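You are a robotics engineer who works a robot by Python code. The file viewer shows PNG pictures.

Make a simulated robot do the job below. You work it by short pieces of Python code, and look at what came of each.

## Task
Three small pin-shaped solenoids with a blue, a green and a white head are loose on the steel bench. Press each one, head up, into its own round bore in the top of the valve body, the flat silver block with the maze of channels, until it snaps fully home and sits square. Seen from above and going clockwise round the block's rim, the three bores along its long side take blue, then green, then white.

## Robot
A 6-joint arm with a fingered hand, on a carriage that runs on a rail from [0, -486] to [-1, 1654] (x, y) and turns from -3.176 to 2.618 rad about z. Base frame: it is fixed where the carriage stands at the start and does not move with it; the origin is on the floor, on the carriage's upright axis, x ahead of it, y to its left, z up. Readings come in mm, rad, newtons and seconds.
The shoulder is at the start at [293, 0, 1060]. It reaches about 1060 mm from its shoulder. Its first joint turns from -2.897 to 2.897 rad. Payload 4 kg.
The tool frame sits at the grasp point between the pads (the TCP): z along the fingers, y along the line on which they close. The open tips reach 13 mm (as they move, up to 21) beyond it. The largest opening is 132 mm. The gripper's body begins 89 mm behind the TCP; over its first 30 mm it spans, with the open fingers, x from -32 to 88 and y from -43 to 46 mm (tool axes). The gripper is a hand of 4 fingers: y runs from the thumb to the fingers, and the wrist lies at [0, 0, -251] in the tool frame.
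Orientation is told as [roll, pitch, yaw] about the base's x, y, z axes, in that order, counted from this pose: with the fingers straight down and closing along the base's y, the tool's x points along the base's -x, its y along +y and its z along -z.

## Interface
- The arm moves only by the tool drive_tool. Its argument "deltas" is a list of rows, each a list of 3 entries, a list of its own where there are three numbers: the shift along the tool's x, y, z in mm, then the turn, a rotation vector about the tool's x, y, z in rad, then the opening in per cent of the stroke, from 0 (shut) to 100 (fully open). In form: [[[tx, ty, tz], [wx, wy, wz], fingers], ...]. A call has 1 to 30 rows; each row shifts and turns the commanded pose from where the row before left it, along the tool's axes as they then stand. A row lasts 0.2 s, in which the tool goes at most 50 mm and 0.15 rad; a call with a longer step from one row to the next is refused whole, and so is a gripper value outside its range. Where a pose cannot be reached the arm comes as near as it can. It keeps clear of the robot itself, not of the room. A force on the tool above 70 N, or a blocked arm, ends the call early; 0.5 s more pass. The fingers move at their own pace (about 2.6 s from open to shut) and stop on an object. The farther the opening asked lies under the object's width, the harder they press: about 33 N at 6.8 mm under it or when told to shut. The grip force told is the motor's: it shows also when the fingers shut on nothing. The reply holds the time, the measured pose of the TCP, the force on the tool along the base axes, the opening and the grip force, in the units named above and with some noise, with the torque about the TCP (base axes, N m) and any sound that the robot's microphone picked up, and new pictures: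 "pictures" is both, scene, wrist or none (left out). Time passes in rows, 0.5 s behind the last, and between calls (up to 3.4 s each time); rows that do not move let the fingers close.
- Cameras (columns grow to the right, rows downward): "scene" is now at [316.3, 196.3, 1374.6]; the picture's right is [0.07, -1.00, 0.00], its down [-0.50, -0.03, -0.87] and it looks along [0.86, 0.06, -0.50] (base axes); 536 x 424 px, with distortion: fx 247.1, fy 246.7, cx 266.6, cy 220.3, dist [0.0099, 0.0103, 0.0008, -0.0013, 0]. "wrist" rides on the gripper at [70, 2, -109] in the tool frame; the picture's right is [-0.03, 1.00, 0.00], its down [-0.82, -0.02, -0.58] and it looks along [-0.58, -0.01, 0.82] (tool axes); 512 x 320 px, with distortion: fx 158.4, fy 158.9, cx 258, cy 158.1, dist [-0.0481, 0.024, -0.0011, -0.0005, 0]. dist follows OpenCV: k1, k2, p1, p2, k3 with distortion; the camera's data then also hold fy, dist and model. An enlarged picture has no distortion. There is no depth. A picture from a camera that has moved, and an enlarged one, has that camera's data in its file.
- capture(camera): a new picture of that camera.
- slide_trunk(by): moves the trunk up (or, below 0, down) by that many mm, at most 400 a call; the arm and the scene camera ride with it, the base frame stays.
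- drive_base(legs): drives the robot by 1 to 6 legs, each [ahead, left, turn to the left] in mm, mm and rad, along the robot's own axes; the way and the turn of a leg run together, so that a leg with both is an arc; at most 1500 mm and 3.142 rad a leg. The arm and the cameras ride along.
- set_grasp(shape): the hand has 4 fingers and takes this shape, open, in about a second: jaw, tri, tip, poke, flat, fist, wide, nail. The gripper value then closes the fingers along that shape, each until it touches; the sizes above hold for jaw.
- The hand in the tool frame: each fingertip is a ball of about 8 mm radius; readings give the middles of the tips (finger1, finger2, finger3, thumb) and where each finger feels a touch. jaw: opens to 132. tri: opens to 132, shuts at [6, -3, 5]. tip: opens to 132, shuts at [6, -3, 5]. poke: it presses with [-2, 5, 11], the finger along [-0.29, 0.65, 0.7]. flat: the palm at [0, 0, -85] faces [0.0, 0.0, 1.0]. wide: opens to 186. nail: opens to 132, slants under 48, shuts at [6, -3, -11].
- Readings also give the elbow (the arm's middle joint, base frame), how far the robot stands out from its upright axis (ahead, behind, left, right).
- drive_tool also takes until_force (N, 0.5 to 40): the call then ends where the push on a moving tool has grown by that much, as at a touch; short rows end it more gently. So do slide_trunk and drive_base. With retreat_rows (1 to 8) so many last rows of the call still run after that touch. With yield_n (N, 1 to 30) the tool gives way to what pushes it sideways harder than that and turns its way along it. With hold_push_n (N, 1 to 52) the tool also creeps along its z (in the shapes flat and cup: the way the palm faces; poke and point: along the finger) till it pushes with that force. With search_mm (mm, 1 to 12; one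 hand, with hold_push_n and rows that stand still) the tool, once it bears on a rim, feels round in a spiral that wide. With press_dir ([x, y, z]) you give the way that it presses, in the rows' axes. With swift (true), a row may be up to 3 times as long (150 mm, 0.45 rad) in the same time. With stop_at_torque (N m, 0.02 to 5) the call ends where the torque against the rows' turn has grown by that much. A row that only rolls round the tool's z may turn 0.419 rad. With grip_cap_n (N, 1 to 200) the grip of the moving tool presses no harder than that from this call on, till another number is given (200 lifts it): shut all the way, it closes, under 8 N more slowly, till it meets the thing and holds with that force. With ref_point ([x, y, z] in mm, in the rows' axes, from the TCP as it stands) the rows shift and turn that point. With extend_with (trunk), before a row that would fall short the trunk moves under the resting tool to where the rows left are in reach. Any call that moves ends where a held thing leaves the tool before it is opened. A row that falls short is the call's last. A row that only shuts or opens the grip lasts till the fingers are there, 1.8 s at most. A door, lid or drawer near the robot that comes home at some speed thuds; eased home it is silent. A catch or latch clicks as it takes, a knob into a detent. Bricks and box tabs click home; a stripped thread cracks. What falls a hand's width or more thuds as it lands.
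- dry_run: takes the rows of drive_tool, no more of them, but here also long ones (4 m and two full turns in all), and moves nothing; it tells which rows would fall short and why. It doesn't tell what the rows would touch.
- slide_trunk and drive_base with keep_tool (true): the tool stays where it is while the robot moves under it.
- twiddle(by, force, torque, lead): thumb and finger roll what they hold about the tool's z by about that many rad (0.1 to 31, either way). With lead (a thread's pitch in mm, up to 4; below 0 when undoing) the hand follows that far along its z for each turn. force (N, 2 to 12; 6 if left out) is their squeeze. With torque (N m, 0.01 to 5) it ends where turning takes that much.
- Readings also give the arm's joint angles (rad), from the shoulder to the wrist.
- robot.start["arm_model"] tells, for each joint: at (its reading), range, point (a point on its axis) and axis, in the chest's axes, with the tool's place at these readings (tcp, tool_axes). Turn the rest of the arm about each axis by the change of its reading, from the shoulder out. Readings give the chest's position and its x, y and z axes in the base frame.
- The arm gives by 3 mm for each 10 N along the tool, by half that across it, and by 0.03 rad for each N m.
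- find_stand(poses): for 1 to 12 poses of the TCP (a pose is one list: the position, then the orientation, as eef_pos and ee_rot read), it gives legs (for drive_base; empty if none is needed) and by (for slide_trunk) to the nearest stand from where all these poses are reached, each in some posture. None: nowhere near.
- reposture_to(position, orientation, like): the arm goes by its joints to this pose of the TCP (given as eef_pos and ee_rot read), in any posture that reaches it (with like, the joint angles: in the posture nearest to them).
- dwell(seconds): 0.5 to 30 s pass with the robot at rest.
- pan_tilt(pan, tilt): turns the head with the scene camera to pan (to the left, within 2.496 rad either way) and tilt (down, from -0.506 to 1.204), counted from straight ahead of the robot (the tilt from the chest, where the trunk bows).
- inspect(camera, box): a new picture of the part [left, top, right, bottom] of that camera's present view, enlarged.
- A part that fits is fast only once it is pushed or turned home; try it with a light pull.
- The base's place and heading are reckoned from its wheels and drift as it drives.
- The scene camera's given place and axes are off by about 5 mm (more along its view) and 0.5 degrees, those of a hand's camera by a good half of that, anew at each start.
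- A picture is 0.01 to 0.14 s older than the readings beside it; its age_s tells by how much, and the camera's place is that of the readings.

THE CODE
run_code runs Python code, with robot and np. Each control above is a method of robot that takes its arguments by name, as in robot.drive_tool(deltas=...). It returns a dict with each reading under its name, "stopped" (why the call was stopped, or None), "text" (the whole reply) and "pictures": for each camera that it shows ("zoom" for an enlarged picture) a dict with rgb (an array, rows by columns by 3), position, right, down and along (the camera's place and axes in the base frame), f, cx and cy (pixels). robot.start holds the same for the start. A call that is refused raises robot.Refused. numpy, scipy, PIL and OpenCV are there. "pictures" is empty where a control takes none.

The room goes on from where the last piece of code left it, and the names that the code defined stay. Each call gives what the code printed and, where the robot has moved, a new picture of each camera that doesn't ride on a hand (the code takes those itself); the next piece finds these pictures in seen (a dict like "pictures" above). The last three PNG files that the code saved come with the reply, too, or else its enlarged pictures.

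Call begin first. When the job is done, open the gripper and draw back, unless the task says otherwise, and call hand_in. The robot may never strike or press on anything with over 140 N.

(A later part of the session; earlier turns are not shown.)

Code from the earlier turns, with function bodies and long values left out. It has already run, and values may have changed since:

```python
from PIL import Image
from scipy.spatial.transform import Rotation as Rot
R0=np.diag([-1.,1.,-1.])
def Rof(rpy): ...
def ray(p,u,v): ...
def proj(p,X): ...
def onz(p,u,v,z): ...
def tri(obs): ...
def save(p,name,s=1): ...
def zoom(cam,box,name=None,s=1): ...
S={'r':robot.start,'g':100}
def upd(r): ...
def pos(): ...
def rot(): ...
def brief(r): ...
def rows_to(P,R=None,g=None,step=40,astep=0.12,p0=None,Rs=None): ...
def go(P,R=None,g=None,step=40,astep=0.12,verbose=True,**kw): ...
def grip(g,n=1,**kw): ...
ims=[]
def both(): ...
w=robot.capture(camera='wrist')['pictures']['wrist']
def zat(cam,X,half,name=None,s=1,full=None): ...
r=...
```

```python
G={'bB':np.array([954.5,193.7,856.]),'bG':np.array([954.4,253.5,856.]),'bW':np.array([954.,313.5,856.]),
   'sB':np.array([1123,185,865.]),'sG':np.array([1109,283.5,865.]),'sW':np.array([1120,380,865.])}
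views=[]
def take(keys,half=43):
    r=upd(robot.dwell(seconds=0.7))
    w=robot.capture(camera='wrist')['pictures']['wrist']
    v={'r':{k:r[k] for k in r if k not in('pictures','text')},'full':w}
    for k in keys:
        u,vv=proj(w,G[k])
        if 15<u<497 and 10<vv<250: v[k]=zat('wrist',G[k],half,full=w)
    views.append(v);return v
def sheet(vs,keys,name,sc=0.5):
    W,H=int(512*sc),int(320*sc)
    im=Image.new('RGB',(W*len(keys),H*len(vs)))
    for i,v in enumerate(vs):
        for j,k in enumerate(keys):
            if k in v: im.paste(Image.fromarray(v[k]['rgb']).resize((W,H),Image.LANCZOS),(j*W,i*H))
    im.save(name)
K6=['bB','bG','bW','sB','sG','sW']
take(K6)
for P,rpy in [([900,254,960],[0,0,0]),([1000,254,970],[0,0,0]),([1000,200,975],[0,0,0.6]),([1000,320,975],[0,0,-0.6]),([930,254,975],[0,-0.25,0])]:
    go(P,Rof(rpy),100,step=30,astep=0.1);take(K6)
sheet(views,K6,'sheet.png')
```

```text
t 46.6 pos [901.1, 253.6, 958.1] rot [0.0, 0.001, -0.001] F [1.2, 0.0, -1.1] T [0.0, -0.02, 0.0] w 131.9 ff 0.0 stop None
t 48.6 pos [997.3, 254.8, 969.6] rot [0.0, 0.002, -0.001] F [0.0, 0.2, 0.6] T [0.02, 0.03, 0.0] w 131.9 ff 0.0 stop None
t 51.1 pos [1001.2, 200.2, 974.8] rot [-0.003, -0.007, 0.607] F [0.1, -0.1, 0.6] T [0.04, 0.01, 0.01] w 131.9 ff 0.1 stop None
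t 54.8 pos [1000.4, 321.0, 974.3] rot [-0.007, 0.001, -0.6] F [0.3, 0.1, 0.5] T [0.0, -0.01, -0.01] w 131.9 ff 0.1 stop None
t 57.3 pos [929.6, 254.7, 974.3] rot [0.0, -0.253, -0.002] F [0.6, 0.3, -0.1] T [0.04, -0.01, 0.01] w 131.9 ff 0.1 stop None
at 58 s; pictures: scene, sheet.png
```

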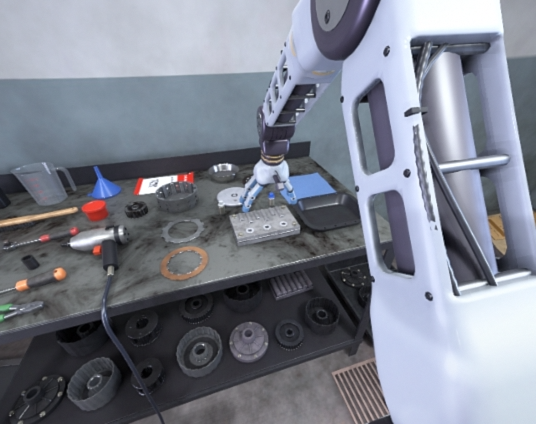

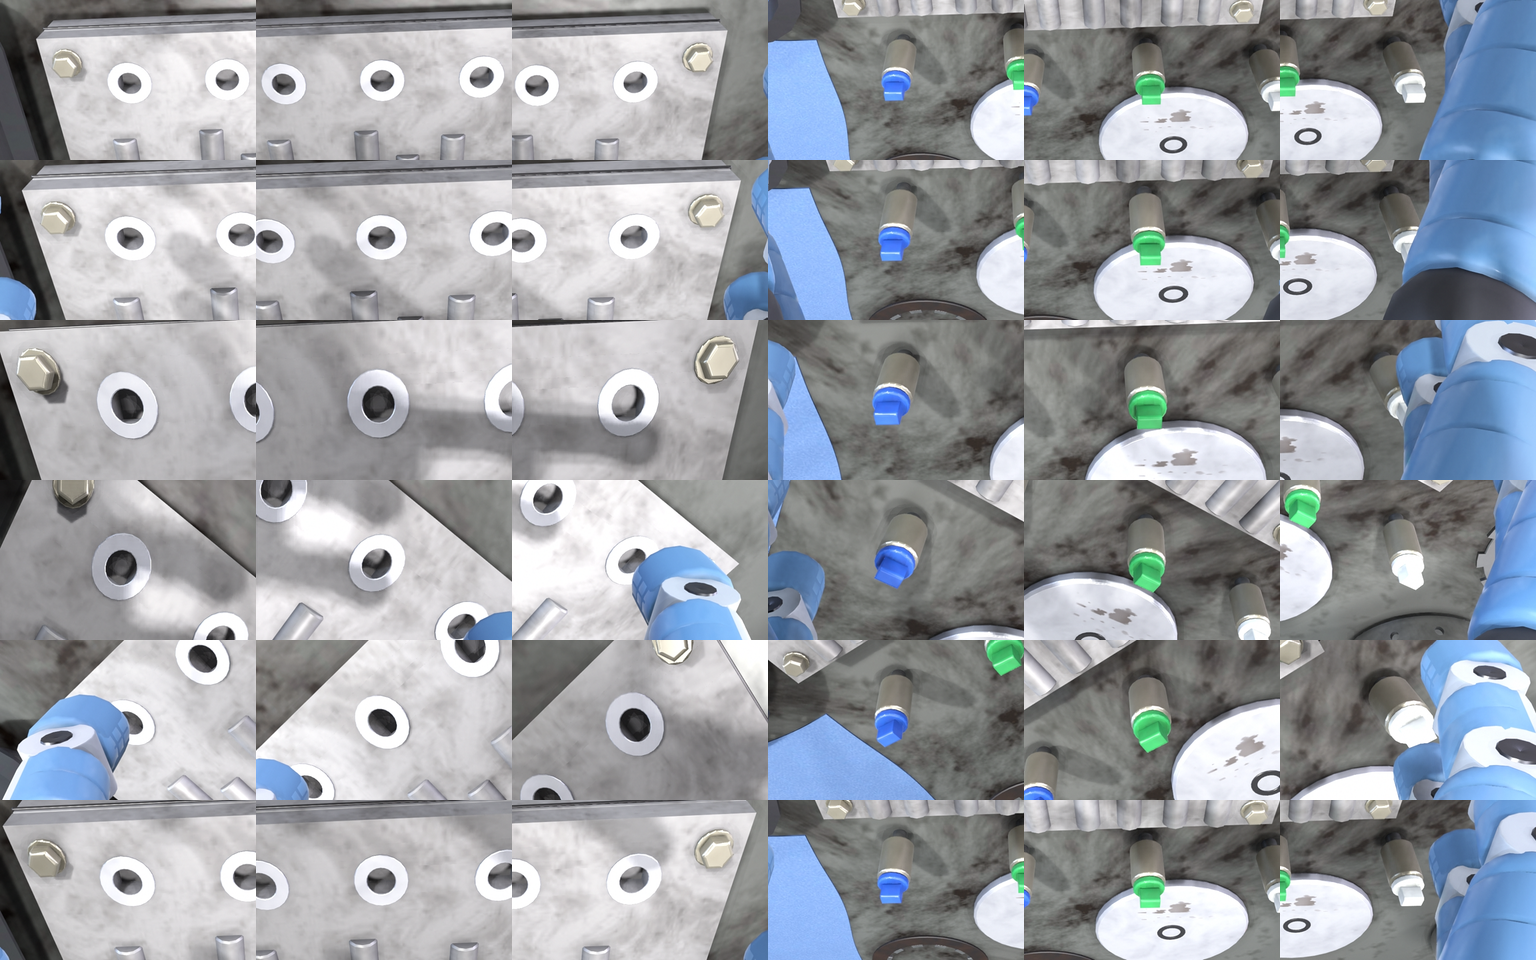

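```python
from scipy.optimize import least_squares
from scipy.ndimage import map_coordinates, gaussian_filter
def projN(p,X):
    X=np.atleast_2d(np.array(X,float))-p['position']
    c=np.stack([X@p['right'],X@p['down'],X@p['along']],-1)
    x=c[...,0]/c[...,2];y=c[...,1]/c[...,2]
    if 'dist' in p:
        k1,k2,p1,p2,k3=p['dist'];r2=x*x+y*y;f=1+k1*r2+k2*r2**2+k3*r2**3
        x,y=x*f+2*p1*x*y+p2*(r2+2*x*x),y*f+p1*(r2+2*y*y)+2*p2*x*y
    return np.stack([p['f']*x+p['cx'],p.get('fy',p['f'])*y+p['cy']],-1)
def samp(p,X,img=None):
    uv=projN(p,X.reshape(-1,3))
    g=p['rgb'].astype(float).mean(2) if img is None else img
    return map_coordinates(g,[uv[:,1],uv[:,0]],order=1,mode='nearest').reshape(X.shape[:-1])
def fitbore(p,C,r0=6.6):
    th=np.linspace(0,2*np.pi,90,endpoint=False);D=np.stack([np.cos(th),np.sin(th),0*th],1)
    g=gaussian_filter(p['rgb'].astype(float).mean(2),0.7)
    best=None
    for dx in np.arange(-6,6.1,0.5):
        for dy in np.arange(-6,6.1,0.5):
            c=C+[dx,dy,0]
            s=(samp(p,c+D*(r0+1),g)-samp(p,c+D*(r0-1),g)).mean()
            if best is None or s>best[0]: best=(s,c)
    c=best[1];r=r0
    for it in range(3):
        rr=np.arange(r-1.2,r+1.2,0.05)
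        prof=samp(p,c+D[:,None,:]*rr[None,:,None],g)
        gr=gaussian_filter(np.gradient(prof,axis=1),(0,2))
        i=gr.argmax(1);wt=gr.max(1);ok=wt>0.3*np.median(wt)
        E=(c+D*rr[i][:,None])[ok]
        f=least_squares(lambda q:np.hypot(E[:,0]-q[0],E[:,1]-q[1])-q[2],[c[0],c[1],r],loss='cauchy',f_scale=0.1)
        c=np.array([f.x[0],f.x[1],C[2]]);r=f.x[2]
    return c,r,np.median(abs(f.fun))
obs=[]
for i,v in enumerate(views):
    for k in K6[:3]:
        if (i,k) in [(3,'bW'),(4,'bB')]: continue
        c,r,e=fitbore(v[k],G[k]);print(i,k,c,round(r,2),round(e,3))
        obs.append((i,k,v[k],projN(v[k],c)[0]))
for v in views:
    Rt=Rof(v['r']['ee_rot']);p=v['full'];print(Rt.T@(p['position']-v['r']['eef_pos']),Rt.T@p['right']*1000,Rt.T@p['along']*1000)
```

```text
0 bB [955.57 193.66 856.  ] 6.94 0.051
0 bG [954.75 252.46 856.  ] 6.99 0.049
0 bW [954.14 311.06 856.  ] 6.95 0.048
1 bB [953.27 193.71 856.  ] 6.87 0.05
1 bG [952.57 252.25 856.  ] 6.96 0.047
1 bW [951.86 310.79 856.  ] 6.89 0.049
2 bB [956.57 192.49 856.  ] 6.94 0.003
2 bG [955.71 251.01 856.  ] 6.96 0.052
2 bW [954.88 309.43 856.  ] 7.06 0.049
3 bB [957.78 193.13 856.  ] 6.94 0.003
3 bG [956.91 251.77 856.  ] 6.99 0.048
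4 bG [954.6  251.61 856.  ] 6.94 0.049
4 bW [953.78 310.49 856.  ] 6.99 0.003
5 bB [955.14 192.39 856.  ] 7.0 0.045
5 bG [954.4  251.53 856.  ] 7.03 0.046
5 bW [953.76 310.79 856.  ] 7.01 0.046
[  69.21    2.33 -107.63] [-26.6  999.63   0.37] [-577.93  -15.62  815.92]
[  71.01    3.03 -108.43] [-26.6  999.63  -0.13] [-576.53  -15.22  816.92]
[  71.11    2.63 -108.83] [-25.3  999.63   0.97] [-578.93  -15.42  815.22]
[  69.62    2.58 -109.2 ] [-25.42 999.73   1.88] [-577.41  -16.2   816.31]
[  70.37    2.36 -109.38] [-23.63 999.78   0.35] [-578.76  -13.92  815.34]
[  69.92    2.02 -110.73] [-26.11 999.71   2.1 ] [-575.76  -16.75  817.54]
at 58 s; pictures: none, as the robot has not moved
```

```python
def corr(p,q):
    M=np.stack([p['right'],p['down'],p['along']],1)
    U,_,Vt=np.linalg.svd(M);M=U@Vt
    M2=M@Rot.from_rotvec(q[3:6]).as_matrix()
    o=dict(p);o['position']=np.array(p['position'])+M@q[:3]
    o['right'],o['down'],o['along']=M2[:,0],M2[:,1],M2[:,2]
    return o
def BA(obs,keys,nv,sp=0.5,sr=0.001):
    def res(x):
        q=x[:6];P={k:x[6+3*j:9+3*j] for j,k in enumerate(keys)};e=x[6+3*len(keys):].reshape(nv,6)
        out=[]
        for i,k,p,uv in obs:
            out+=list((projN(corr(p,q+e[i]),P[k])[0]-uv)/0.7)
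        out+=list(q[:3]/3)+list(q[3:]/0.005)+list((e[:,:3]/sp).ravel())+list((e[:,3:]/sr).ravel())
        return np.array(out)
    x0=np.concatenate([np.zeros(6)]+[G[k] for k in keys]+[np.zeros(6*nv)])
    f=least_squares(res,x0,x_scale='jac')
    sd=np.sqrt(np.diag(np.linalg.inv(f.jac.T@f.jac)))
    return f,sd
f,sd=BA(obs,K6[:3],len(views))
print('q',f.x[:3],f.x[3:6]*1000,'sd',sd[:3],sd[3:6]*1000,'cost',f.cost)
print(f.x[6:15].reshape(3,3),sd[6:15].reshape(3,3))
print(f.x[15:].reshape(-1,6)*[1,1,1,1000,1000,1000])
print(f.fun[:2*len(obs)])
```

```text
q [ 2.16 -2.7  -2.53] [ 3.8  -0.6   5.25] sd [1.24 1.54 1.93] [4.07 3.71 3.99] cost 8.132715821513727
[[952.83 193.89 850.14]
 [952.2  254.08 850.57]
 [951.66 314.2  850.89]] [[0.95 0.89 2.12]
 [0.93 0.82 2.08]
 [0.95 0.87 2.11]]
[[-0.46 -0.33 -0.43  0.46 -0.51 -0.16]
 [-0.2   0.6   0.11 -0.61 -0.19 -0.06]
 [ 0.44  0.28 -0.19 -0.14  0.34  0.31]
 [ 0.21 -0.   -0.12  0.04  0.2   0.11]
 [ 0.06 -0.12  0.09  0.1   0.09  0.09]
 [ 0.01 -0.49  0.47  0.29  0.05 -0.07]]
[-0.68 -0.08 -0.53  0.15  0.81 -0.35  0.1   0.25 -0.16  0.08 -0.09  0.12
 -0.14 -0.03 -0.18 -0.07  0.61  0.27 -0.06 -0.15  0.2   0.16  0.26 -0.32
 -0.2   0.21  0.78 -0.08  0.19 -0.   -0.96 -0.26]
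at 58 s; pictures: none, as the robot has not moved
```

```python
for j,k in enumerate(K6[:3]): G[k]=f.x[6+3*j:9+3*j].copy()
for P,rpy in [([960,230,960],[0,0,1.1]),([960,254,960],[0,0,0]),([960,280,960],[0,0,-1.5]),([970,254,960],[0,0,-3.0])]:
    go(P,Rof(rpy),100,step=30,astep=0.12);take(K6)
go([960,280,965],Rof([0,0,-1.5]),100)
for P,rpy in [([1040,283,960],[0,-0.25,0]),([1060,190,960],[0,-0.25,0]),([1060,375,960],[0,-0.25,0])]:
    go(P,Rof(rpy),100,step=30,astep=0.12);take(K6)
sheet(views[6:],K6,'sheet.png')
```

```text
t 60.4 pos [959.2, 230.2, 961.1] rot [0.0, -0.001, 1.1] F [0.8, 0.5, 0.0] T [0.01, -0.01, -0.03] w 131.9 ff 0.1 stop None
t 63.5 pos [961.7, 254.3, 959.6] rot [-0.001, -0.002, 0.0] F [-0.1, 0.2, 0.0] T [0.0, -0.01, -0.02] w 131.9 ff 0.0 stop None
t 67.1 pos [958.0, 280.0, 959.6] rot [-0.001, 0.003, -1.498] F [0.1, -0.9, 0.0] T [-0.02, 0.03, 0.01] w 131.9 ff 0.0 stop None
t 70.8 pos [971.2, 253.2, 961.2] rot [0.0, 0.0, -3.001] F [-0.5, -0.5, -0.1] T [-0.04, -0.02, 0.03] w 131.9 ff 0.1 stop None
t 74.7 pos [960.1, 280.8, 962.3] rot [-0.002, 0.0, -1.501] F [-0.1, 0.2, 0.0] T [0.02, 0.01, 0.0] w 131.9 ff 0.0 stop None
t 77.7 pos [1039.6, 282.6, 960.6] rot [-0.007, -0.25, -0.004] F [-0.7, 1.1, -0.3] T [-0.03, 0.0, 0.0] w 131.9 ff 0.2 stop None
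t 79.6 pos [1058.4, 188.9, 958.9] rot [0.006, -0.245, 0.001] F [0.7, 0.4, 0.6] T [0.01, -0.02, 0.01] w 131.9 ff 0.0 stop None
t 82.1 pos [1060.7, 374.1, 961.5] rot [-0.002, -0.251, 0.0] F [-0.4, 0.2, 0.7] T [0.01, 0.03, -0.04] w 131.9 ff 0.1 stop None
at 83 s; pictures: scene, sheet.png
```

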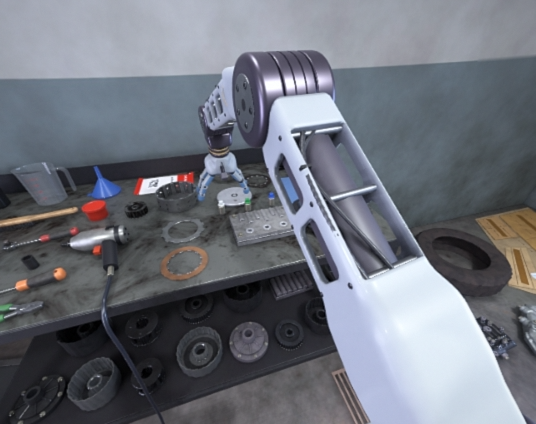

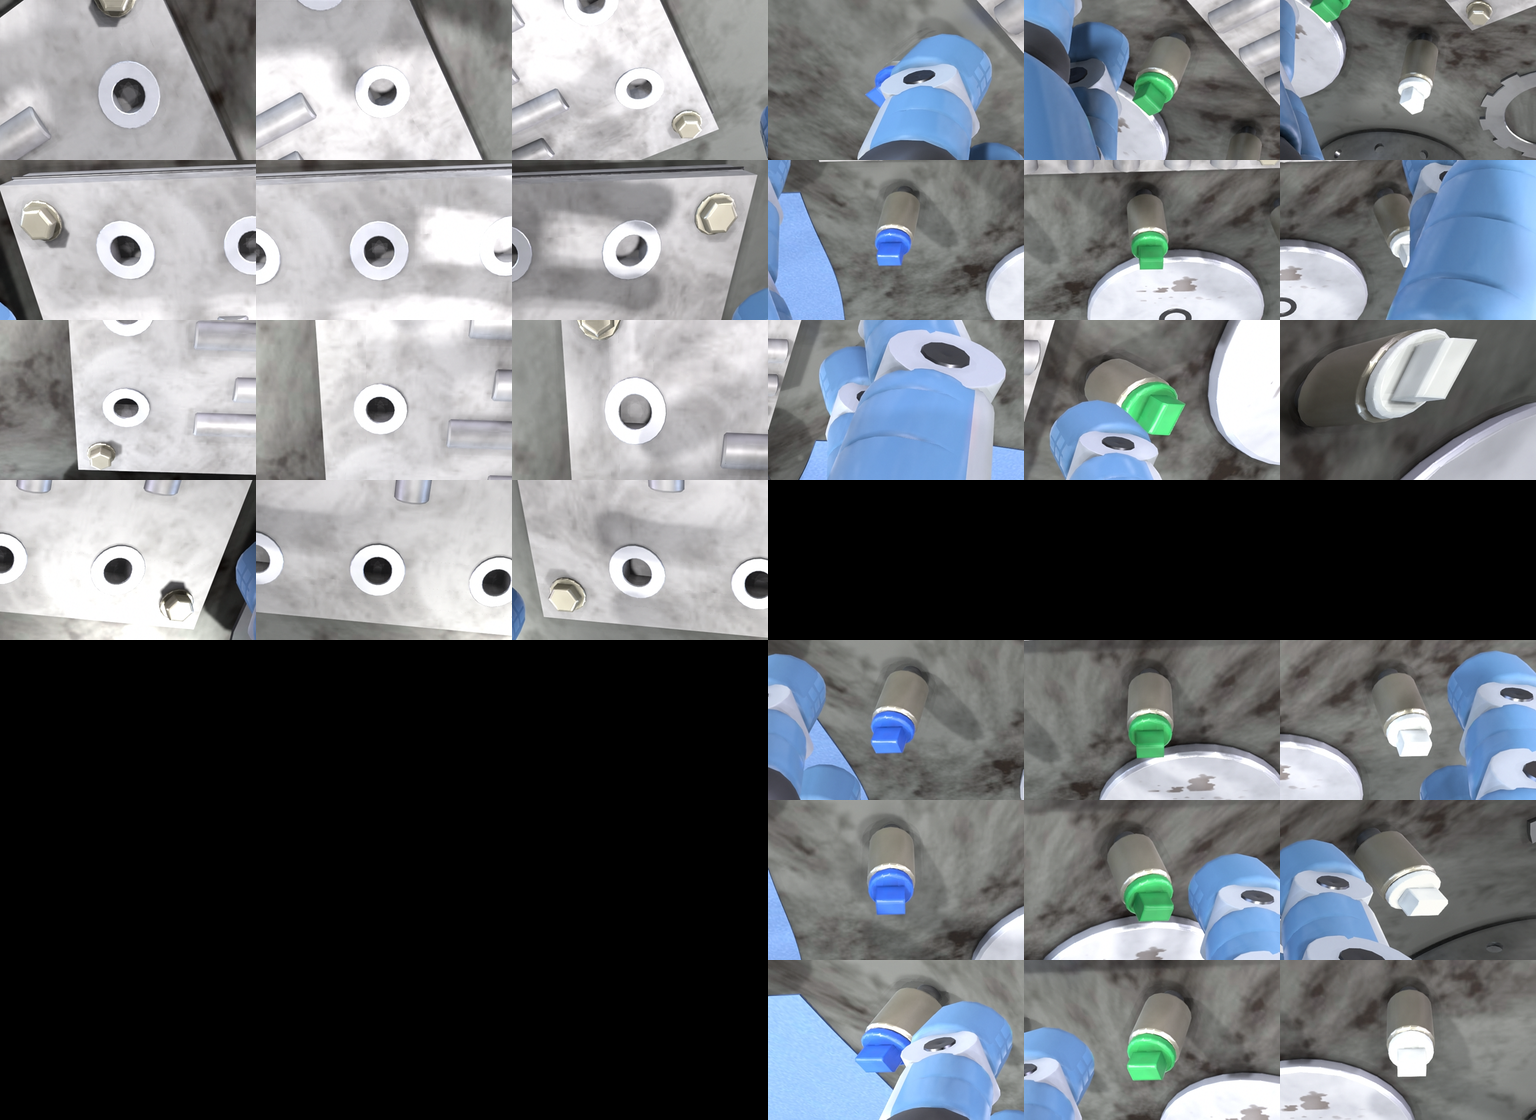

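```python
obs=[]
for i,v in enumerate(views):
    for k in K6[:3]:
        if (i,k) in [(3,'bW'),(4,'bB')] or k not in v: continue
        c,r,e=fitbore(v[k],G[k],7.0)
        if i>5: print(i,k,c,round(r,2),round(e,3))
        obs.append((i,k,v[k],projN(v[k],c)[0]))
f,sd=BA(obs,K6[:3],len(views),sp=0.7,sr=0.0012)
print('q',f.x[:3],f.x[3:6]*1000,'sd',sd[:3],sd[3:6]*1000,'cost',f.cost)
print(f.x[6:15].reshape(3,3),sd[6:15].reshape(3,3))
print(f.x[15:].reshape(-1,6)*[1,1,1,1000,1000,1000])
print(f.fun[:2*len(obs)])
Q=f.x[:6].copy();EV=f.x[15:].reshape(-1,6).copy()
for j,k in enumerate(K6[:3]): G[k]=f.x[6+3*j:9+3*j].copy()
def crop(p,box,s): 
    return Image.fromarray(p['rgb']).crop(box).resize((int((box[2]-box[0])*s),int((box[3]-box[1])*s)),Image.LANCZOS)
im=Image.new('RGB',(1800,1200))
for j,(i,k) in enumerate([(1,'sB'),(7,'sB'),(11,'sB'),(4,'sG'),(10,'sG'),(12,'sW')]):
    a=np.array(crop(views[i][k],(156,40,356,240),3)).astype(float)/255
    im.paste(Image.fromarray((a**0.65*255).astype('uint8')),((j%3)*600,(j//3)*600))
im.save('sol.png')
```

```text
6 bB [955.74 198.67 850.14] 7.15 0.01
6 bG [954.94 258.99 850.57] 7.18 0.046
6 bW [954.1  319.22 850.89] 7.07 0.052
7 bB [957.72 191.66 850.14] 7.12 0.048
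7 bG [956.79 251.82 850.57] 7.1 0.007
7 bW [955.83 311.97 850.89] 7.22 0.046
8 bB [951.28 188.39 850.14] 7.19 0.088
8 bG [950.45 249.17 850.57] 7.18 0.053
8 bW [949.74 309.56 850.89] 7.2 0.049
9 bB [946.56 196.25 850.14] 7.3 0.05
9 bG [945.82 256.66 850.57] 7.35 0.055
9 bW [945.37 316.77 850.89] 7.17 0.05
q [ 2.62 -3.03 -2.48] [ 5.58 -2.24  3.47] sd [0.78 1.48 1.97] [3.46 3.12 3.51] cost 11.463836070036475
[[952.14 194.2  850.24]
 [951.54 254.36 850.41]
 [951.05 314.51 850.37]] [[0.41 0.48 2.4 ]
 [0.34 0.33 2.39]
 [0.41 0.46 2.39]]
[[-0.23 -0.2  -0.69  0.27 -0.16 -0.15]
 [-0.01  0.74 -0.   -0.54  0.01 -0.17]
 [ 0.74  0.35 -0.31 -0.1   0.28  0.62]
 [ 0.82  0.3  -0.13 -0.17  0.5   0.39]
 [ 0.05 -0.17  0.02  0.12 -0.02  0.16]
 [ 0.28 -0.47  0.47  0.2   0.32 -0.28]
 [-1.25 -0.43  0.04  0.31 -0.86 -0.23]
 [-0.02 -0.14  0.    0.09 -0.14  0.2 ]
 [-0.79  0.03  0.32  0.05 -0.47 -0.18]
 [ 0.55 -0.16  0.15  0.1   0.41 -0.15]
 [ 0.    0.    0.    0.    0.    0.  ]
 [ 0.    0.    0.    0.    0.    0.  ]
 [ 0.    0.    0.    0.    0.    0.  ]]
[-0.53 -0.02 -0.39  0.27  0.81 -0.35 -0.02  0.26 -0.05  0.13  0.07 -0.11
 -0.12 -0.24 -0.11 -0.1   0.47  0.46  0.15 -0.19  0.12  0.31 -0.07 -0.28
  0.08  0.2   0.38  0.19  0.23  0.15 -0.51 -0.5  -0.2   0.1   0.03 -0.26
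 -0.28 -0.   -0.17 -0.08  0.36 -0.26 -0.21  0.3   0.01 -0.32 -0.08  0.06
 -0.19  0.21 -0.15 -0.14  0.29 -0.26  0.05  0.34]
at 83 s; pictures: sol.png
```

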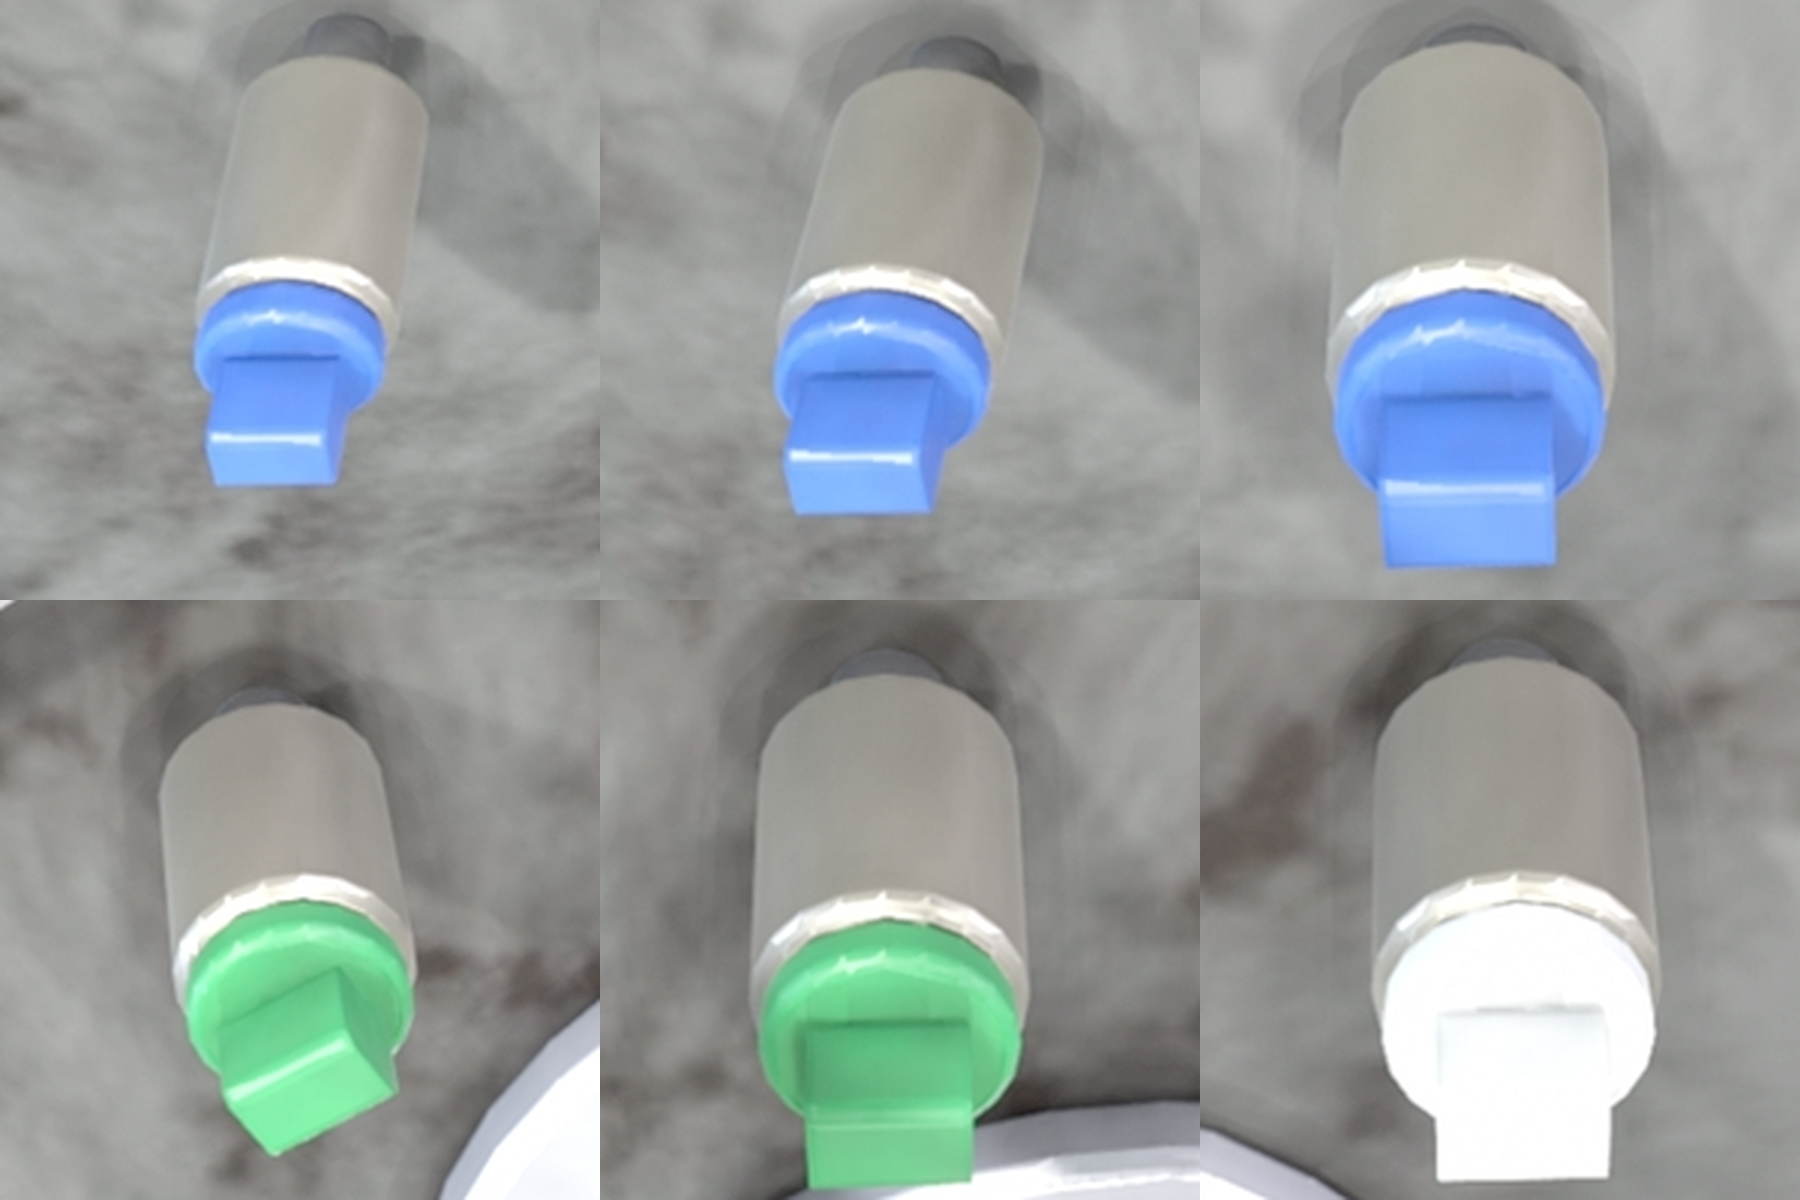

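```python
def cp(i,k): return corr(views[i][k],Q+EV[i])
def px(a): return (156+(a[0]+0.5)/3-0.5,40+(a[1]+0.5)/3-0.5)
pk={'farL':[(215,485),(198,513),(187,566)],'farR':[(335,484),(330,512),(356,565)],'nearL':[(208,437),(186,456),(181,490)],'nearR':[(328,438),(322,458),(355,490)],
    'baseL':[(222,357),(204,375),(185,397)],'baseR':[(340,358),(335,372),(352,395)],'stem':[(350,13),(355,35),(277,23)],'bodyb':[(342,56),(340,68),(275,42)],'bodyt':[(295,258),(290,265),(272,260)]}
for k,a in pk.items():
    print(k,tri([(cp(i,'sB'),*px(b)) for i,b in zip((1,7,11),a)]))
# width of can in view 11
p=cp(11,'sB')
for z in (865,868,871): print(z,onz(p,*px((128,360)),z),onz(p,*px((415,360)),z))
```

```text
farL (array([1126.35,  177.06,  877.68]), [0.74, 0.64, 1.31])
farR (array([1126.64,  191.27,  877.7 ]), [0.6, 0.78, 1.36])
nearL (array([1119.02,  176.97,  876.15]), [0.65, 0.76, 1.41])
nearR (array([1119.2 ,  191.33,  876.54]), [0.7, 0.7, 1.39])
baseL (array([1117.5 ,  177.12,  866.41]), [0.68, 0.73, 1.4])
baseR (array([1117.56,  191.34,  866.61]), [0.42, 0.94, 1.34])
stem (array([1117.24,  184.79,  812.72]), [0.33, 0.85, 1.18])
bodyb (array([1112.16,  185.51,  824.12]), [0.29, 0.76, 0.5])
bodyt (array([1111.8 ,  185.1 ,  856.16]), [0.41, 0.66, 0.9])
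865 [1115.77  173.44  865.  ] [1116.69  197.56  865.  ]
868 [1113.24  173.79  868.  ] [1114.14  197.51  868.  ]
871 [1110.71  174.13  871.  ] [1111.59  197.45  871.  ]
at 83 s; pictures: none, as the robot has not moved
```

```python
from PIL import ImageDraw
M0=dict(rb=12.,hb=32.,rc=10.8,hc0=33.,hc1=37.,wy=7.25,wx=4.5,ht=51.,rs=6.5,ls=14.)
def model_pts(M,C,Rm,cam,parts=('side','bot','cap0','capsil','tab','stem')):
    c=Rm.T@(cam-C);a=np.arctan2(c[1],c[0]);d=np.hypot(c[0],c[1])
    P=[];T=[]
    def arc(r,z,angs):
        for t in angs:
            P.append([r*np.cos(a+t),r*np.sin(a+t),z]);T.append([-np.sin(a+t),np.cos(a+t),0])
    if 'side' in parts:
        t=np.arccos(M['rb']/d)
        for s in(-1,1):
            for fz in np.linspace(0.08,0.9,10):
                P.append([M['rb']*np.cos(a+s*t),M['rb']*np.sin(a+s*t),fz*M['hb']]);T.append([0,0,1])
    if 'bot' in parts: arc(M['rb'],0,np.linspace(-1.2,1.2,14))
    if 'cap0' in parts: arc(M['rc'],M['hc0'],np.linspace(-1.2,1.2,14))
    if 'capsil' in parts: arc(M['rc'],M['hc1'],[-2.1,-1.95,-1.8,-1.65,1.65,1.8,1.95,2.1])
    if 'stem' in parts: arc(M['rs'],-M['ls'],np.linspace(-0.8,0.8,7))
    if 'tab' in parts:
        sx=-np.sign(c[0])
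        for fy in np.linspace(-0.8,0.8,8): P.append([sx*M['wx'],fy*M['wy'],M['ht']]);T.append([0,1,0])
        for sy in(-1,1):
            if c[1]*sy<M['wy']+3:
                for fx in np.linspace(-0.7,0.7,4): P.append([fx*M['wx'],sy*M['wy'],M['ht']]);T.append([1,0,0])
    P=np.array(P);T=np.array(T,float)
    return C+P@Rm.T,T@Rm.T
def find_edges(p,P,T,rng):
    if '_g' not in p: p['_g']=gaussian_filter((p['rgb']/255.)**0.7,(0.8,0.8,0))
    uv=projN(p,P);t=projN(p,P+0.1*T)-uv;t/=np.linalg.norm(t,axis=1)[:,None];n=np.stack([-t[:,1],t[:,0]],1)
    s=np.arange(-rng,rng+0.01,0.25)
    prof=0
    for o in(-2,-1,0,1,2):
        X=uv[:,None,:]+n[:,None,:]*s[None,:,None]+o*t[:,None,:]
        prof=prof+np.stack([map_coordinates(p['_g'][...,c],[X[...,1],X[...,0]],order=1,mode='nearest') for c in range(3)],-1)/5
    g=np.linalg.norm(np.gradient(prof,axis=1),axis=2)*4
    g2=g*np.exp(-0.5*(s/(rng*0.8))**2)
    i=g2.argmax(1)
    H,W=p['rgb'].shape[:2]
    ok=(g[np.arange(len(i)),i]>0.008)&(uv[:,0]>3)&(uv[:,0]<W-3)&(uv[:,1]>3)&(uv[:,1]<H-3)
    return uv+n*s[i][:,None],n,ok
def overlay(p,P,box=None,s=2,gam=0.7,col=(255,0,0)):
    uv=projN(p,P)
    if box is None:
        c=uv.mean(0);h=max(np.ptp(uv,axis=0))/2+25;box=[int(c[0]-h),int(c[1]-h)];box+=[box[0]+int(2*h),box[1]+int(2*h)]
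        s=s*150/int(2*h)
    im=Image.fromarray(((p['rgb']/255.)**gam*255).astype('uint8')).crop(box);im=im.resize((int(round(im.width*s)),int(round(im.height*s))),Image.LANCZOS)
    d=ImageDraw.Draw(im)
    for u,v in uv:
        x=(u+0.5-box[0])*s;y=(v+0.5-box[1])*s;d.ellipse([x-1,y-1,x+1,y+1],fill=col)
    return im
def tile(ims,nc,name):
    w=max(i.width for i in ims);h=max(i.height for i in ims)
    o=Image.new('RGB',(w*nc,h*((len(ims)+nc-1)//nc)))
    for j,i in enumerate(ims): o.paste(i,((j%nc)*w,(j//nc)*h))
    o.save(name)
use={'sB':[0,1,2,3,4,5,7,10,11],'sG':[0,1,2,3,4,5,6,7,10,11,12],'sW':[0,3,5,6,8,10,11,12]}
SP={'sB':np.array([1123.5,184.5,826.]),'sG':np.array([1109,283.5,826.]),'sW':np.array([1120,380,826.])}
ims=[]
for k in use:
    for i in use[k]:
        p=cp(i,k);ims.append(overlay(p,model_pts(M0,SP[k],np.eye(3),p['position'])[0],s=1.5))
tile(ims,7,'ov.png')
```

```text
at 83 s; pictures: ov.png
```

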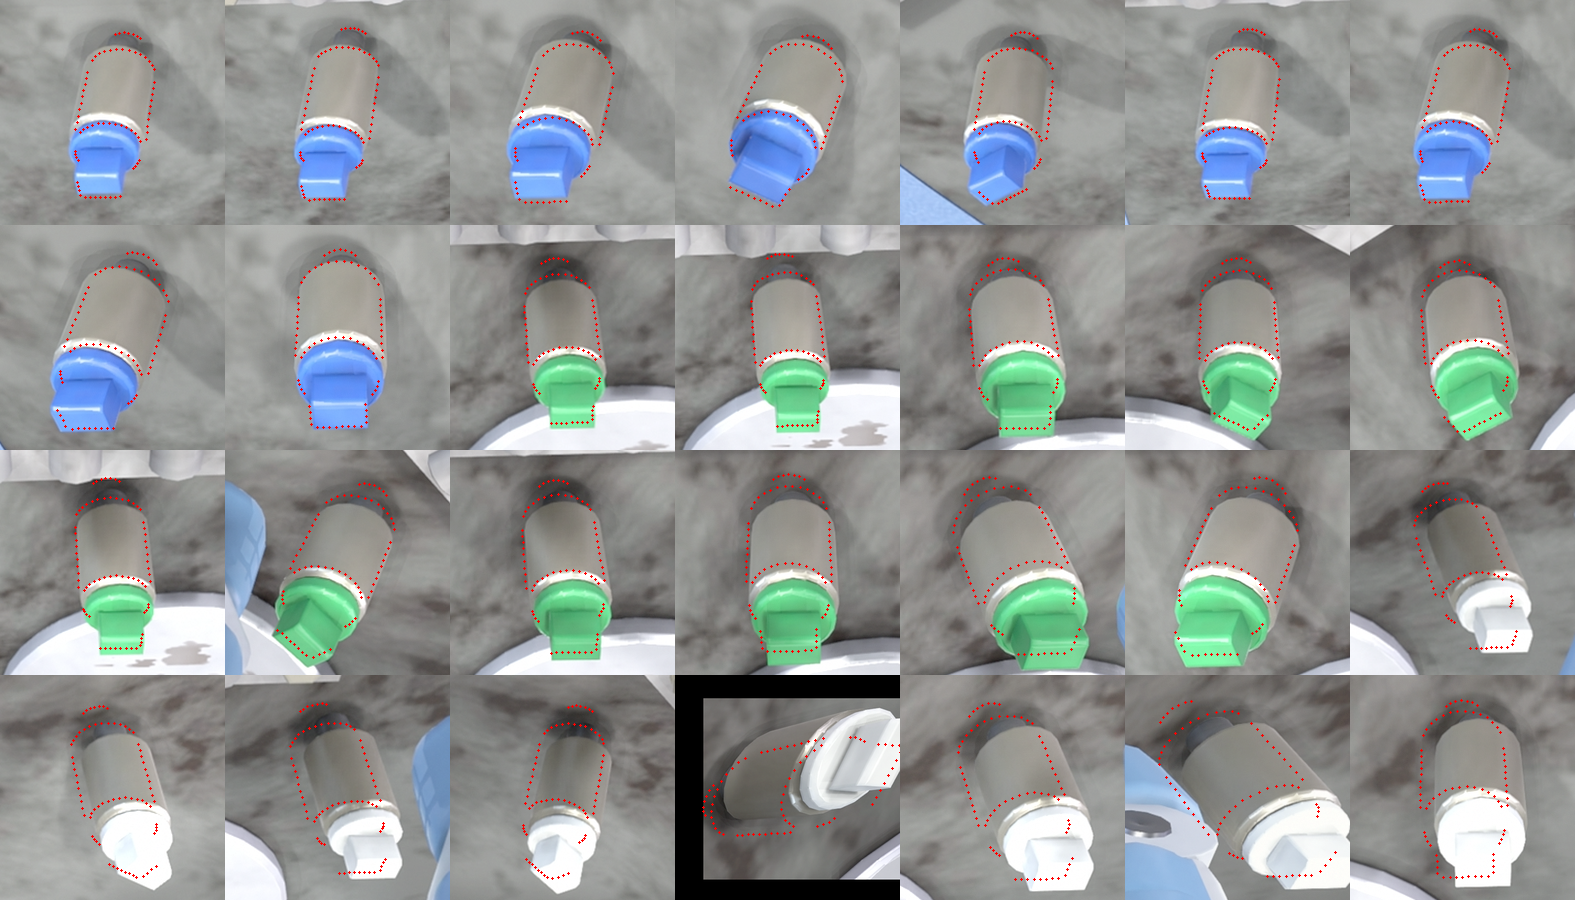

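```python
SP['sG']=np.array([1112.5,283.8,826.]);SP['sW']=np.array([1124.,384,826.]);SP['sB']=np.array([1123,184.2,826.])
use['sW']=[0,3,5,6,10,12]
mk=list(M0);SK=['sB','sG','sW'];nv=len(views)
x=np.concatenate([[M0[k] for k in mk],[826.],np.ravel([SP[k][:2] for k in SK]),Q,EV.ravel(),np.ravel([G[k] for k in K6[:3]])])
def unpack(x):
    M=dict(zip(mk,x[:10]));sp={k:np.array([x[11+2*j],x[12+2*j],x[10]]) for j,k in enumerate(SK)}
    return M,sp,x[17:23],x[23:23+6*nv].reshape(nv,6),{k:x[23+6*nv+3*j:26+6*nv+3*j] for j,k in enumerate(K6[:3])}
for rng in (7,4,2.5):
    M,sp,q,e,B=unpack(x);E=[]
    for k in SK:
        for i in use[k]:
            p=corr(views[i][k],q+e[i]);P,T=model_pts(M,sp[k],np.eye(3),p['position'])
            E.append((i,k,p['position'].copy())+find_edges(p,P,T,rng))
    def res(x):
        M,sp,q,e,B=unpack(x);out=[]
        for i,k,cam,uv,n,ok in E:
            p=corr(views[i][k],q+e[i]);P,T=model_pts(M,sp[k],np.eye(3),cam)
            if len(P)!=len(uv): out.append(np.zeros(ok.sum()));continue
            r=((projN(p,P)-uv)*n).sum(1)[ok]/1.0
            out.append(np.sign(r)*np.sqrt(np.log1p(r*r))*0.6)
        for i,k,p,uv in obs: out.append((projN(corr(p,q+e[i]),B[k])[0]-uv)/0.6)
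        out+=[q[:3]/3,q[3:]/0.005,(e[:,:3]/0.7).ravel(),(e[:,3:]/0.0012).ravel(),(x[:10]-[M0[k] for k in mk])/2]
        return np.concatenate(out)
    f=least_squares(res,x,x_scale='jac',max_nfev=8);x=f.x;print(f.cost)
M,sp,q,e,B=unpack(x)
print({k:round(v,2) for k,v in M.items()},sp,q[:3],q[3:]*1000,B)
print(e*[1,1,1,1000,1000,1000])
ims=[]
for k in use:
    for i in use[k]:
        p=corr(views[i][k],q+e[i]);ims.append(overlay(p,model_pts(M,sp[k],np.eye(3),p['position'])[0],s=1.5))
tile(ims,7,'ov.png')
```

```text
277.26782214166064
84.59301751420823
58.33832991000301
{'rb': np.float64(12.49), 'hb': np.float64(32.0), 'rc': np.float64(11.24), 'hc0': np.float64(33.09), 'hc1': np.float64(37.7), 'wy': np.float64(7.04), 'wx': np.float64(3.88), 'ht': np.float64(50.5), 'rs': np.float64(5.72), 'ls': np.float64(13.13)} {'sB': array([1119.88,  184.5 ,  832.25]), 'sG': array([1109.95,  284.63,  832.25]), 'sW': array([1120.21,  384.91,  832.25])} [ 2.65 -2.37 -4.46] [ 2.08 -2.29  2.4 ] {'bB': array([952.33, 194.31, 853.36]), 'bG': array([951.7 , 254.34, 853.37]), 'bW': array([951.14, 314.37, 853.34])}
[[-0.33 -0.13 -1.21 -0.28  0.53 -0.74]
 [-0.05  0.92 -0.28 -1.11  0.25 -0.85]
 [ 0.83  0.57 -0.47  0.24  0.23  0.54]
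 [ 1.02  0.42  0.06  0.07 -0.06  1.3 ]
 [-0.14 -0.25  0.41  0.18 -0.33  0.42]
 [ 0.28  0.16  0.72 -0.4   0.99 -1.  ]
 [-1.3  -0.21  0.19  0.75 -1.13 -0.02]
 [ 0.14  0.08 -0.26 -0.32 -0.89  0.27]
 [-0.68  0.11  0.4   0.01 -0.37 -0.21]
 [ 0.6  -0.12 -0.04  0.1   0.42 -0.01]
 [-0.17 -0.59 -0.22  0.56  0.2   1.  ]
 [-0.49 -0.74 -0.14  0.49 -0.43 -0.48]
 [ 0.44 -0.34  0.6  -0.15  0.45 -0.07]]
at 83 s; pictures: ov.png
```

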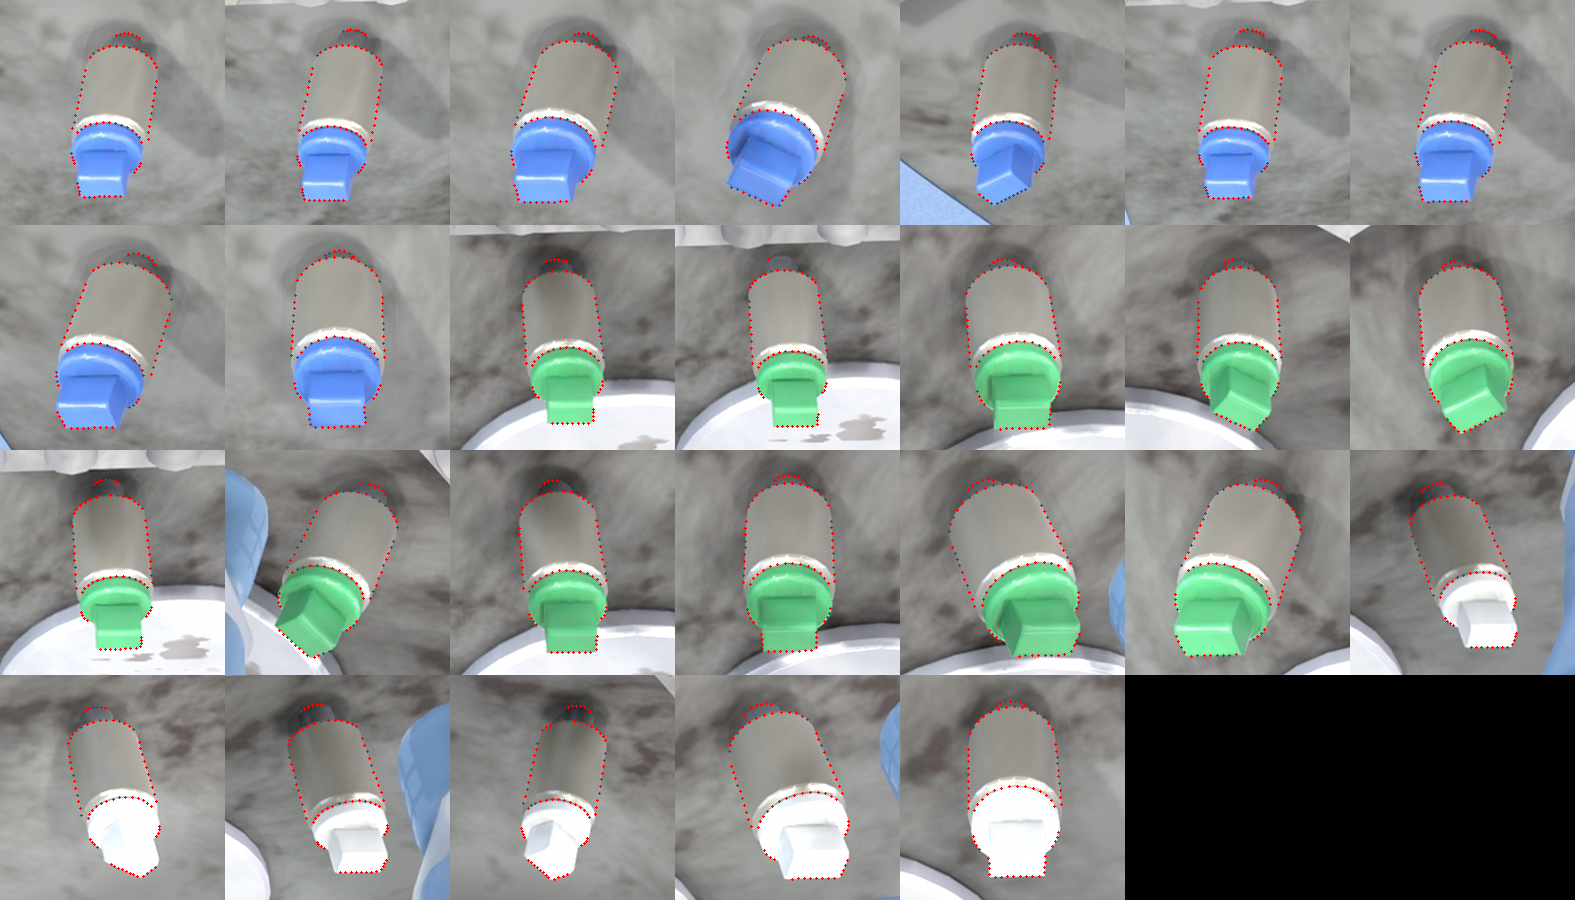

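```python
MM,SP,Q=M,sp,q.copy()
for k in B: G[k]=B[k].copy()
for k in SP: G[k]=SP[k]+[0,0,28]
print(S['r']['joint angles'],S['r']['chest position'])
for th in (0.12,0.16,0.2,0.24):
    R=Rof([0,-th,0])
    for k in ('sB','sG','sW'):
        P=SP[k]+[0,0,23]-5*R[:,2]
        rows=rows_to(P+[0,0,50],R,40,step=300,astep=1)+rows_to(P,R,40,step=25,p0=P+[0,0,50],Rs=R)
        r=robot.dry_run(deltas=rows);print(th,k,r['text'].replace('\n',' | '))
```

```text
[-0.136, 0.86, 0.0, 1.087, -0.04, 0.944, -1.417] [293.9, 278.9, 1059.0]
0.12 sB would fall short: row 1 (row 1: the arm is stretched; short by 8.0 mm and 0.0 rad; another posture of the arm reaches the last pose; with extend_with the robot looks for a place from which the rows are in reach) | fingertips at the last pose, as now bent (base frame): [[1103.0, 260.0, 852.0], [1139.0, 260.0, 857.0], [1140.0, 112.0, 857.0], [1104.0, 112.0, 851.0]]
0.12 sG every row is in reach | fingertips at the last pose, as now bent (base frame): [[1093.0, 360.0, 852.0], [1129.0, 360.0, 857.0], [1129.0, 212.0, 857.0], [1094.0, 212.0, 851.0]]
0.12 sW would fall short: row 1, 2 (row 1: the arm is stretched; short by 6.0 mm and 0.017 rad; another posture of the arm reaches the last pose; with extend_with the robot looks for a place from which the rows are in reach) | fingertips at the last pose, as now bent (base frame): [[1103.0, 460.0, 852.0], [1139.0, 460.0, 857.0], [1139.0, 312.0, 857.0], [1104.0, 312.0, 851.0]]
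0.16 sB every row is in reach | fingertips at the last pose, as now bent (base frame): [[1103.0, 260.0, 851.0], [1139.0, 260.0, 857.0], [1140.0, 112.0, 857.0], [1104.0, 112.0, 850.0]]
0.16 sG every row is in reach | fingertips at the last pose, as now bent (base frame): [[1093.0, 360.0, 851.0], [1129.0, 360.0, 857.0], [1129.0, 212.0, 857.0], [1094.0, 212.0, 850.0]]
0.16 sW every row is in reach | fingertips at the last pose, as now bent (base frame): [[1103.0, 460.0, 851.0], [1139.0, 460.0, 857.0], [1139.0, 312.0, 857.0], [1104.0, 312.0, 850.0]]
0.2 sB every row is in reach | fingertips at the last pose, as now bent (base frame): [[1104.0, 260.0, 851.0], [1139.0, 260.0, 858.0], [1139.0, 112.0, 858.0], [1104.0, 112.0, 850.0]]
0.2 sG every row is in reach | fingertips at the last pose, as now bent (base frame): [[1093.0, 360.0, 851.0], [1129.0, 360.0, 858.0], [1129.0, 212.0, 858.0], [1094.0, 212.0, 850.0]]
0.2 sW every row is in reach | fingertips at the last pose, as now bent (base frame): [[1103.0, 460.0, 851.0], [1138.0, 460.0, 858.0], [1139.0, 312.0, 858.0], [1104.0, 312.0, 850.0]]
0.24 sB every row is in reach | fingertips at the last pose, as now bent (base frame): [[1104.0, 260.0, 850.0], [1139.0, 260.0, 859.0], [1139.0, 112.0, 859.0], [1105.0, 112.0, 849.0]]
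0.24 sG every row is in reach | fingertips at the last pose, as now bent (base frame): [[1094.0, 360.0, 850.0], [1129.0, 360.0, 859.0], [1129.0, 212.0, 859.0], [1094.0, 212.0, 849.0]]
0.24 sW every row is in reach | fingertips at the last pose, as now bent (base frame): [[1103.0, 460.0, 850.0], [1138.0, 460.0, 859.0], [1139.0, 312.0, 859.0], [1104.0, 312.0, 849.0]]
at 83 s; pictures: scene
```

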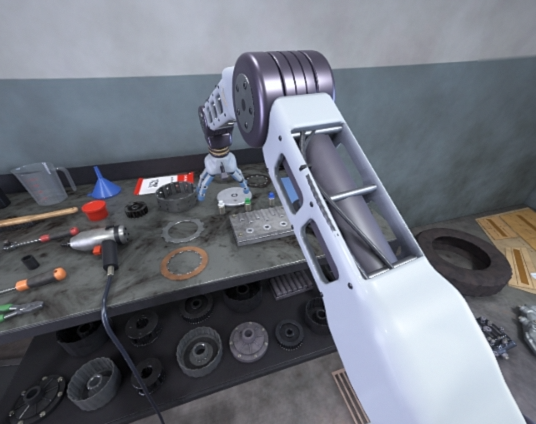

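```python
TH=0.2;RG=Rof([0,-TH,0])
def rel(d,g=None,n=None,step=10,rv=None,verbose=True,**kw):
    # shift by d in base axes, optional turn rv in base axes
    R=rot();R2=R if rv is None else Rot.from_rotvec(rv).as_matrix()@R
    d=np.array(d,float)
    if n: step=np.linalg.norm(d)/n+1e-6
    return go(pos()+d,R2,g,step=step,verbose=verbose,**kw)
def rest(t=0.6,verbose=True):
    r=upd(robot.dwell(seconds=t))
    if verbose: brief(r)
    return r
def look(X,half=50):
    w=robot.capture(camera='wrist')['pictures']['wrist']
    z=zat('wrist',X,half,full=w)
    return corr(w,Q),corr(z,Q)
def fitsol(p,C,Rm=np.eye(3),free=(0,1),parts=('side','bot','cap0','capsil','tab'),rngs=(14,7,3),mask=None,prior=None):
    x=np.zeros(6);free=list(free);C=np.array(C,float)
    def pose(x): return C+x[:3],Rot.from_rotvec(x[3:]).as_matrix()@Rm
    for rng in rngs:
        c,R=pose(x);P,T=model_pts(MM,c,R,p['position'],parts);uv,n,ok=find_edges(p,P,T,rng)
        if mask is not None: ok&=mask(uv)
        Pl=(P-c)@R
        def res(y):
            xx=x.copy();xx[free]=y;c,R=pose(xx)
            r=((projN(p,c+Pl@R.T)-uv)*n).sum(1)[ok]
            return r if prior is None else np.concatenate([r,y/np.array(prior)[free]])
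        f=least_squares(res,x[free],loss='cauchy',f_scale=max(1,rng/4),x_scale='jac');x[free]=f.x
    c,R=pose(x)
    return c,R,float(np.median(abs(f.fun))),model_pts(MM,c,R,p['position'],parts)[0]
def tipsbase():
    return pos()+np.array(S['r']['fingertips'])@rot().T
k='sB'
PG=SP[k]+[0,0,23]-5*RG[:,2]
go([1080,184.5,950],RG,32,step=30)
go(PG+[0,0,50],RG,32,step=15);rest(1.0)
w,z=look(SP[k]+[0,0,25],55)
c,R,e,P=fitsol(z,SP[k]);print(c,e,SP[k])
save(w,'w.png',2);overlay(z,P,[0,0,512,320],2).save('ov.png')
print(S['r']['joint angles'])
```

```text
t 84.6 pos [1082.1, 185.9, 950.5] rot [0.002, -0.202, 0.003] F [0.5, -0.9, 0.0] T [0.01, 0.02, -0.04] w 46.9 ff 0.1 stop None
t 85.8 pos [1118.8, 182.5, 909.1] rot [0.0, -0.202, 0.003] F [-0.5, 0.3, 1.2] T [0.01, -0.01, 0.04] w 42.0 ff 0.0 stop None
t 86.8 pos [1118.8, 182.3, 909.5] rot [0.0, -0.203, 0.003] F [0.5, -0.2, -0.9] T [0.02, 0.01, -0.01] w 42.0 ff 0.0 stop None
[1120.59  185.16  832.25] 0.23517448272487257 [1119.88  184.5   832.25]
[0.12, 1.154, 0.0, 0.627, 0.03, 1.159, -1.705]
at 87 s; pictures: scene, w.png, ov.png
```

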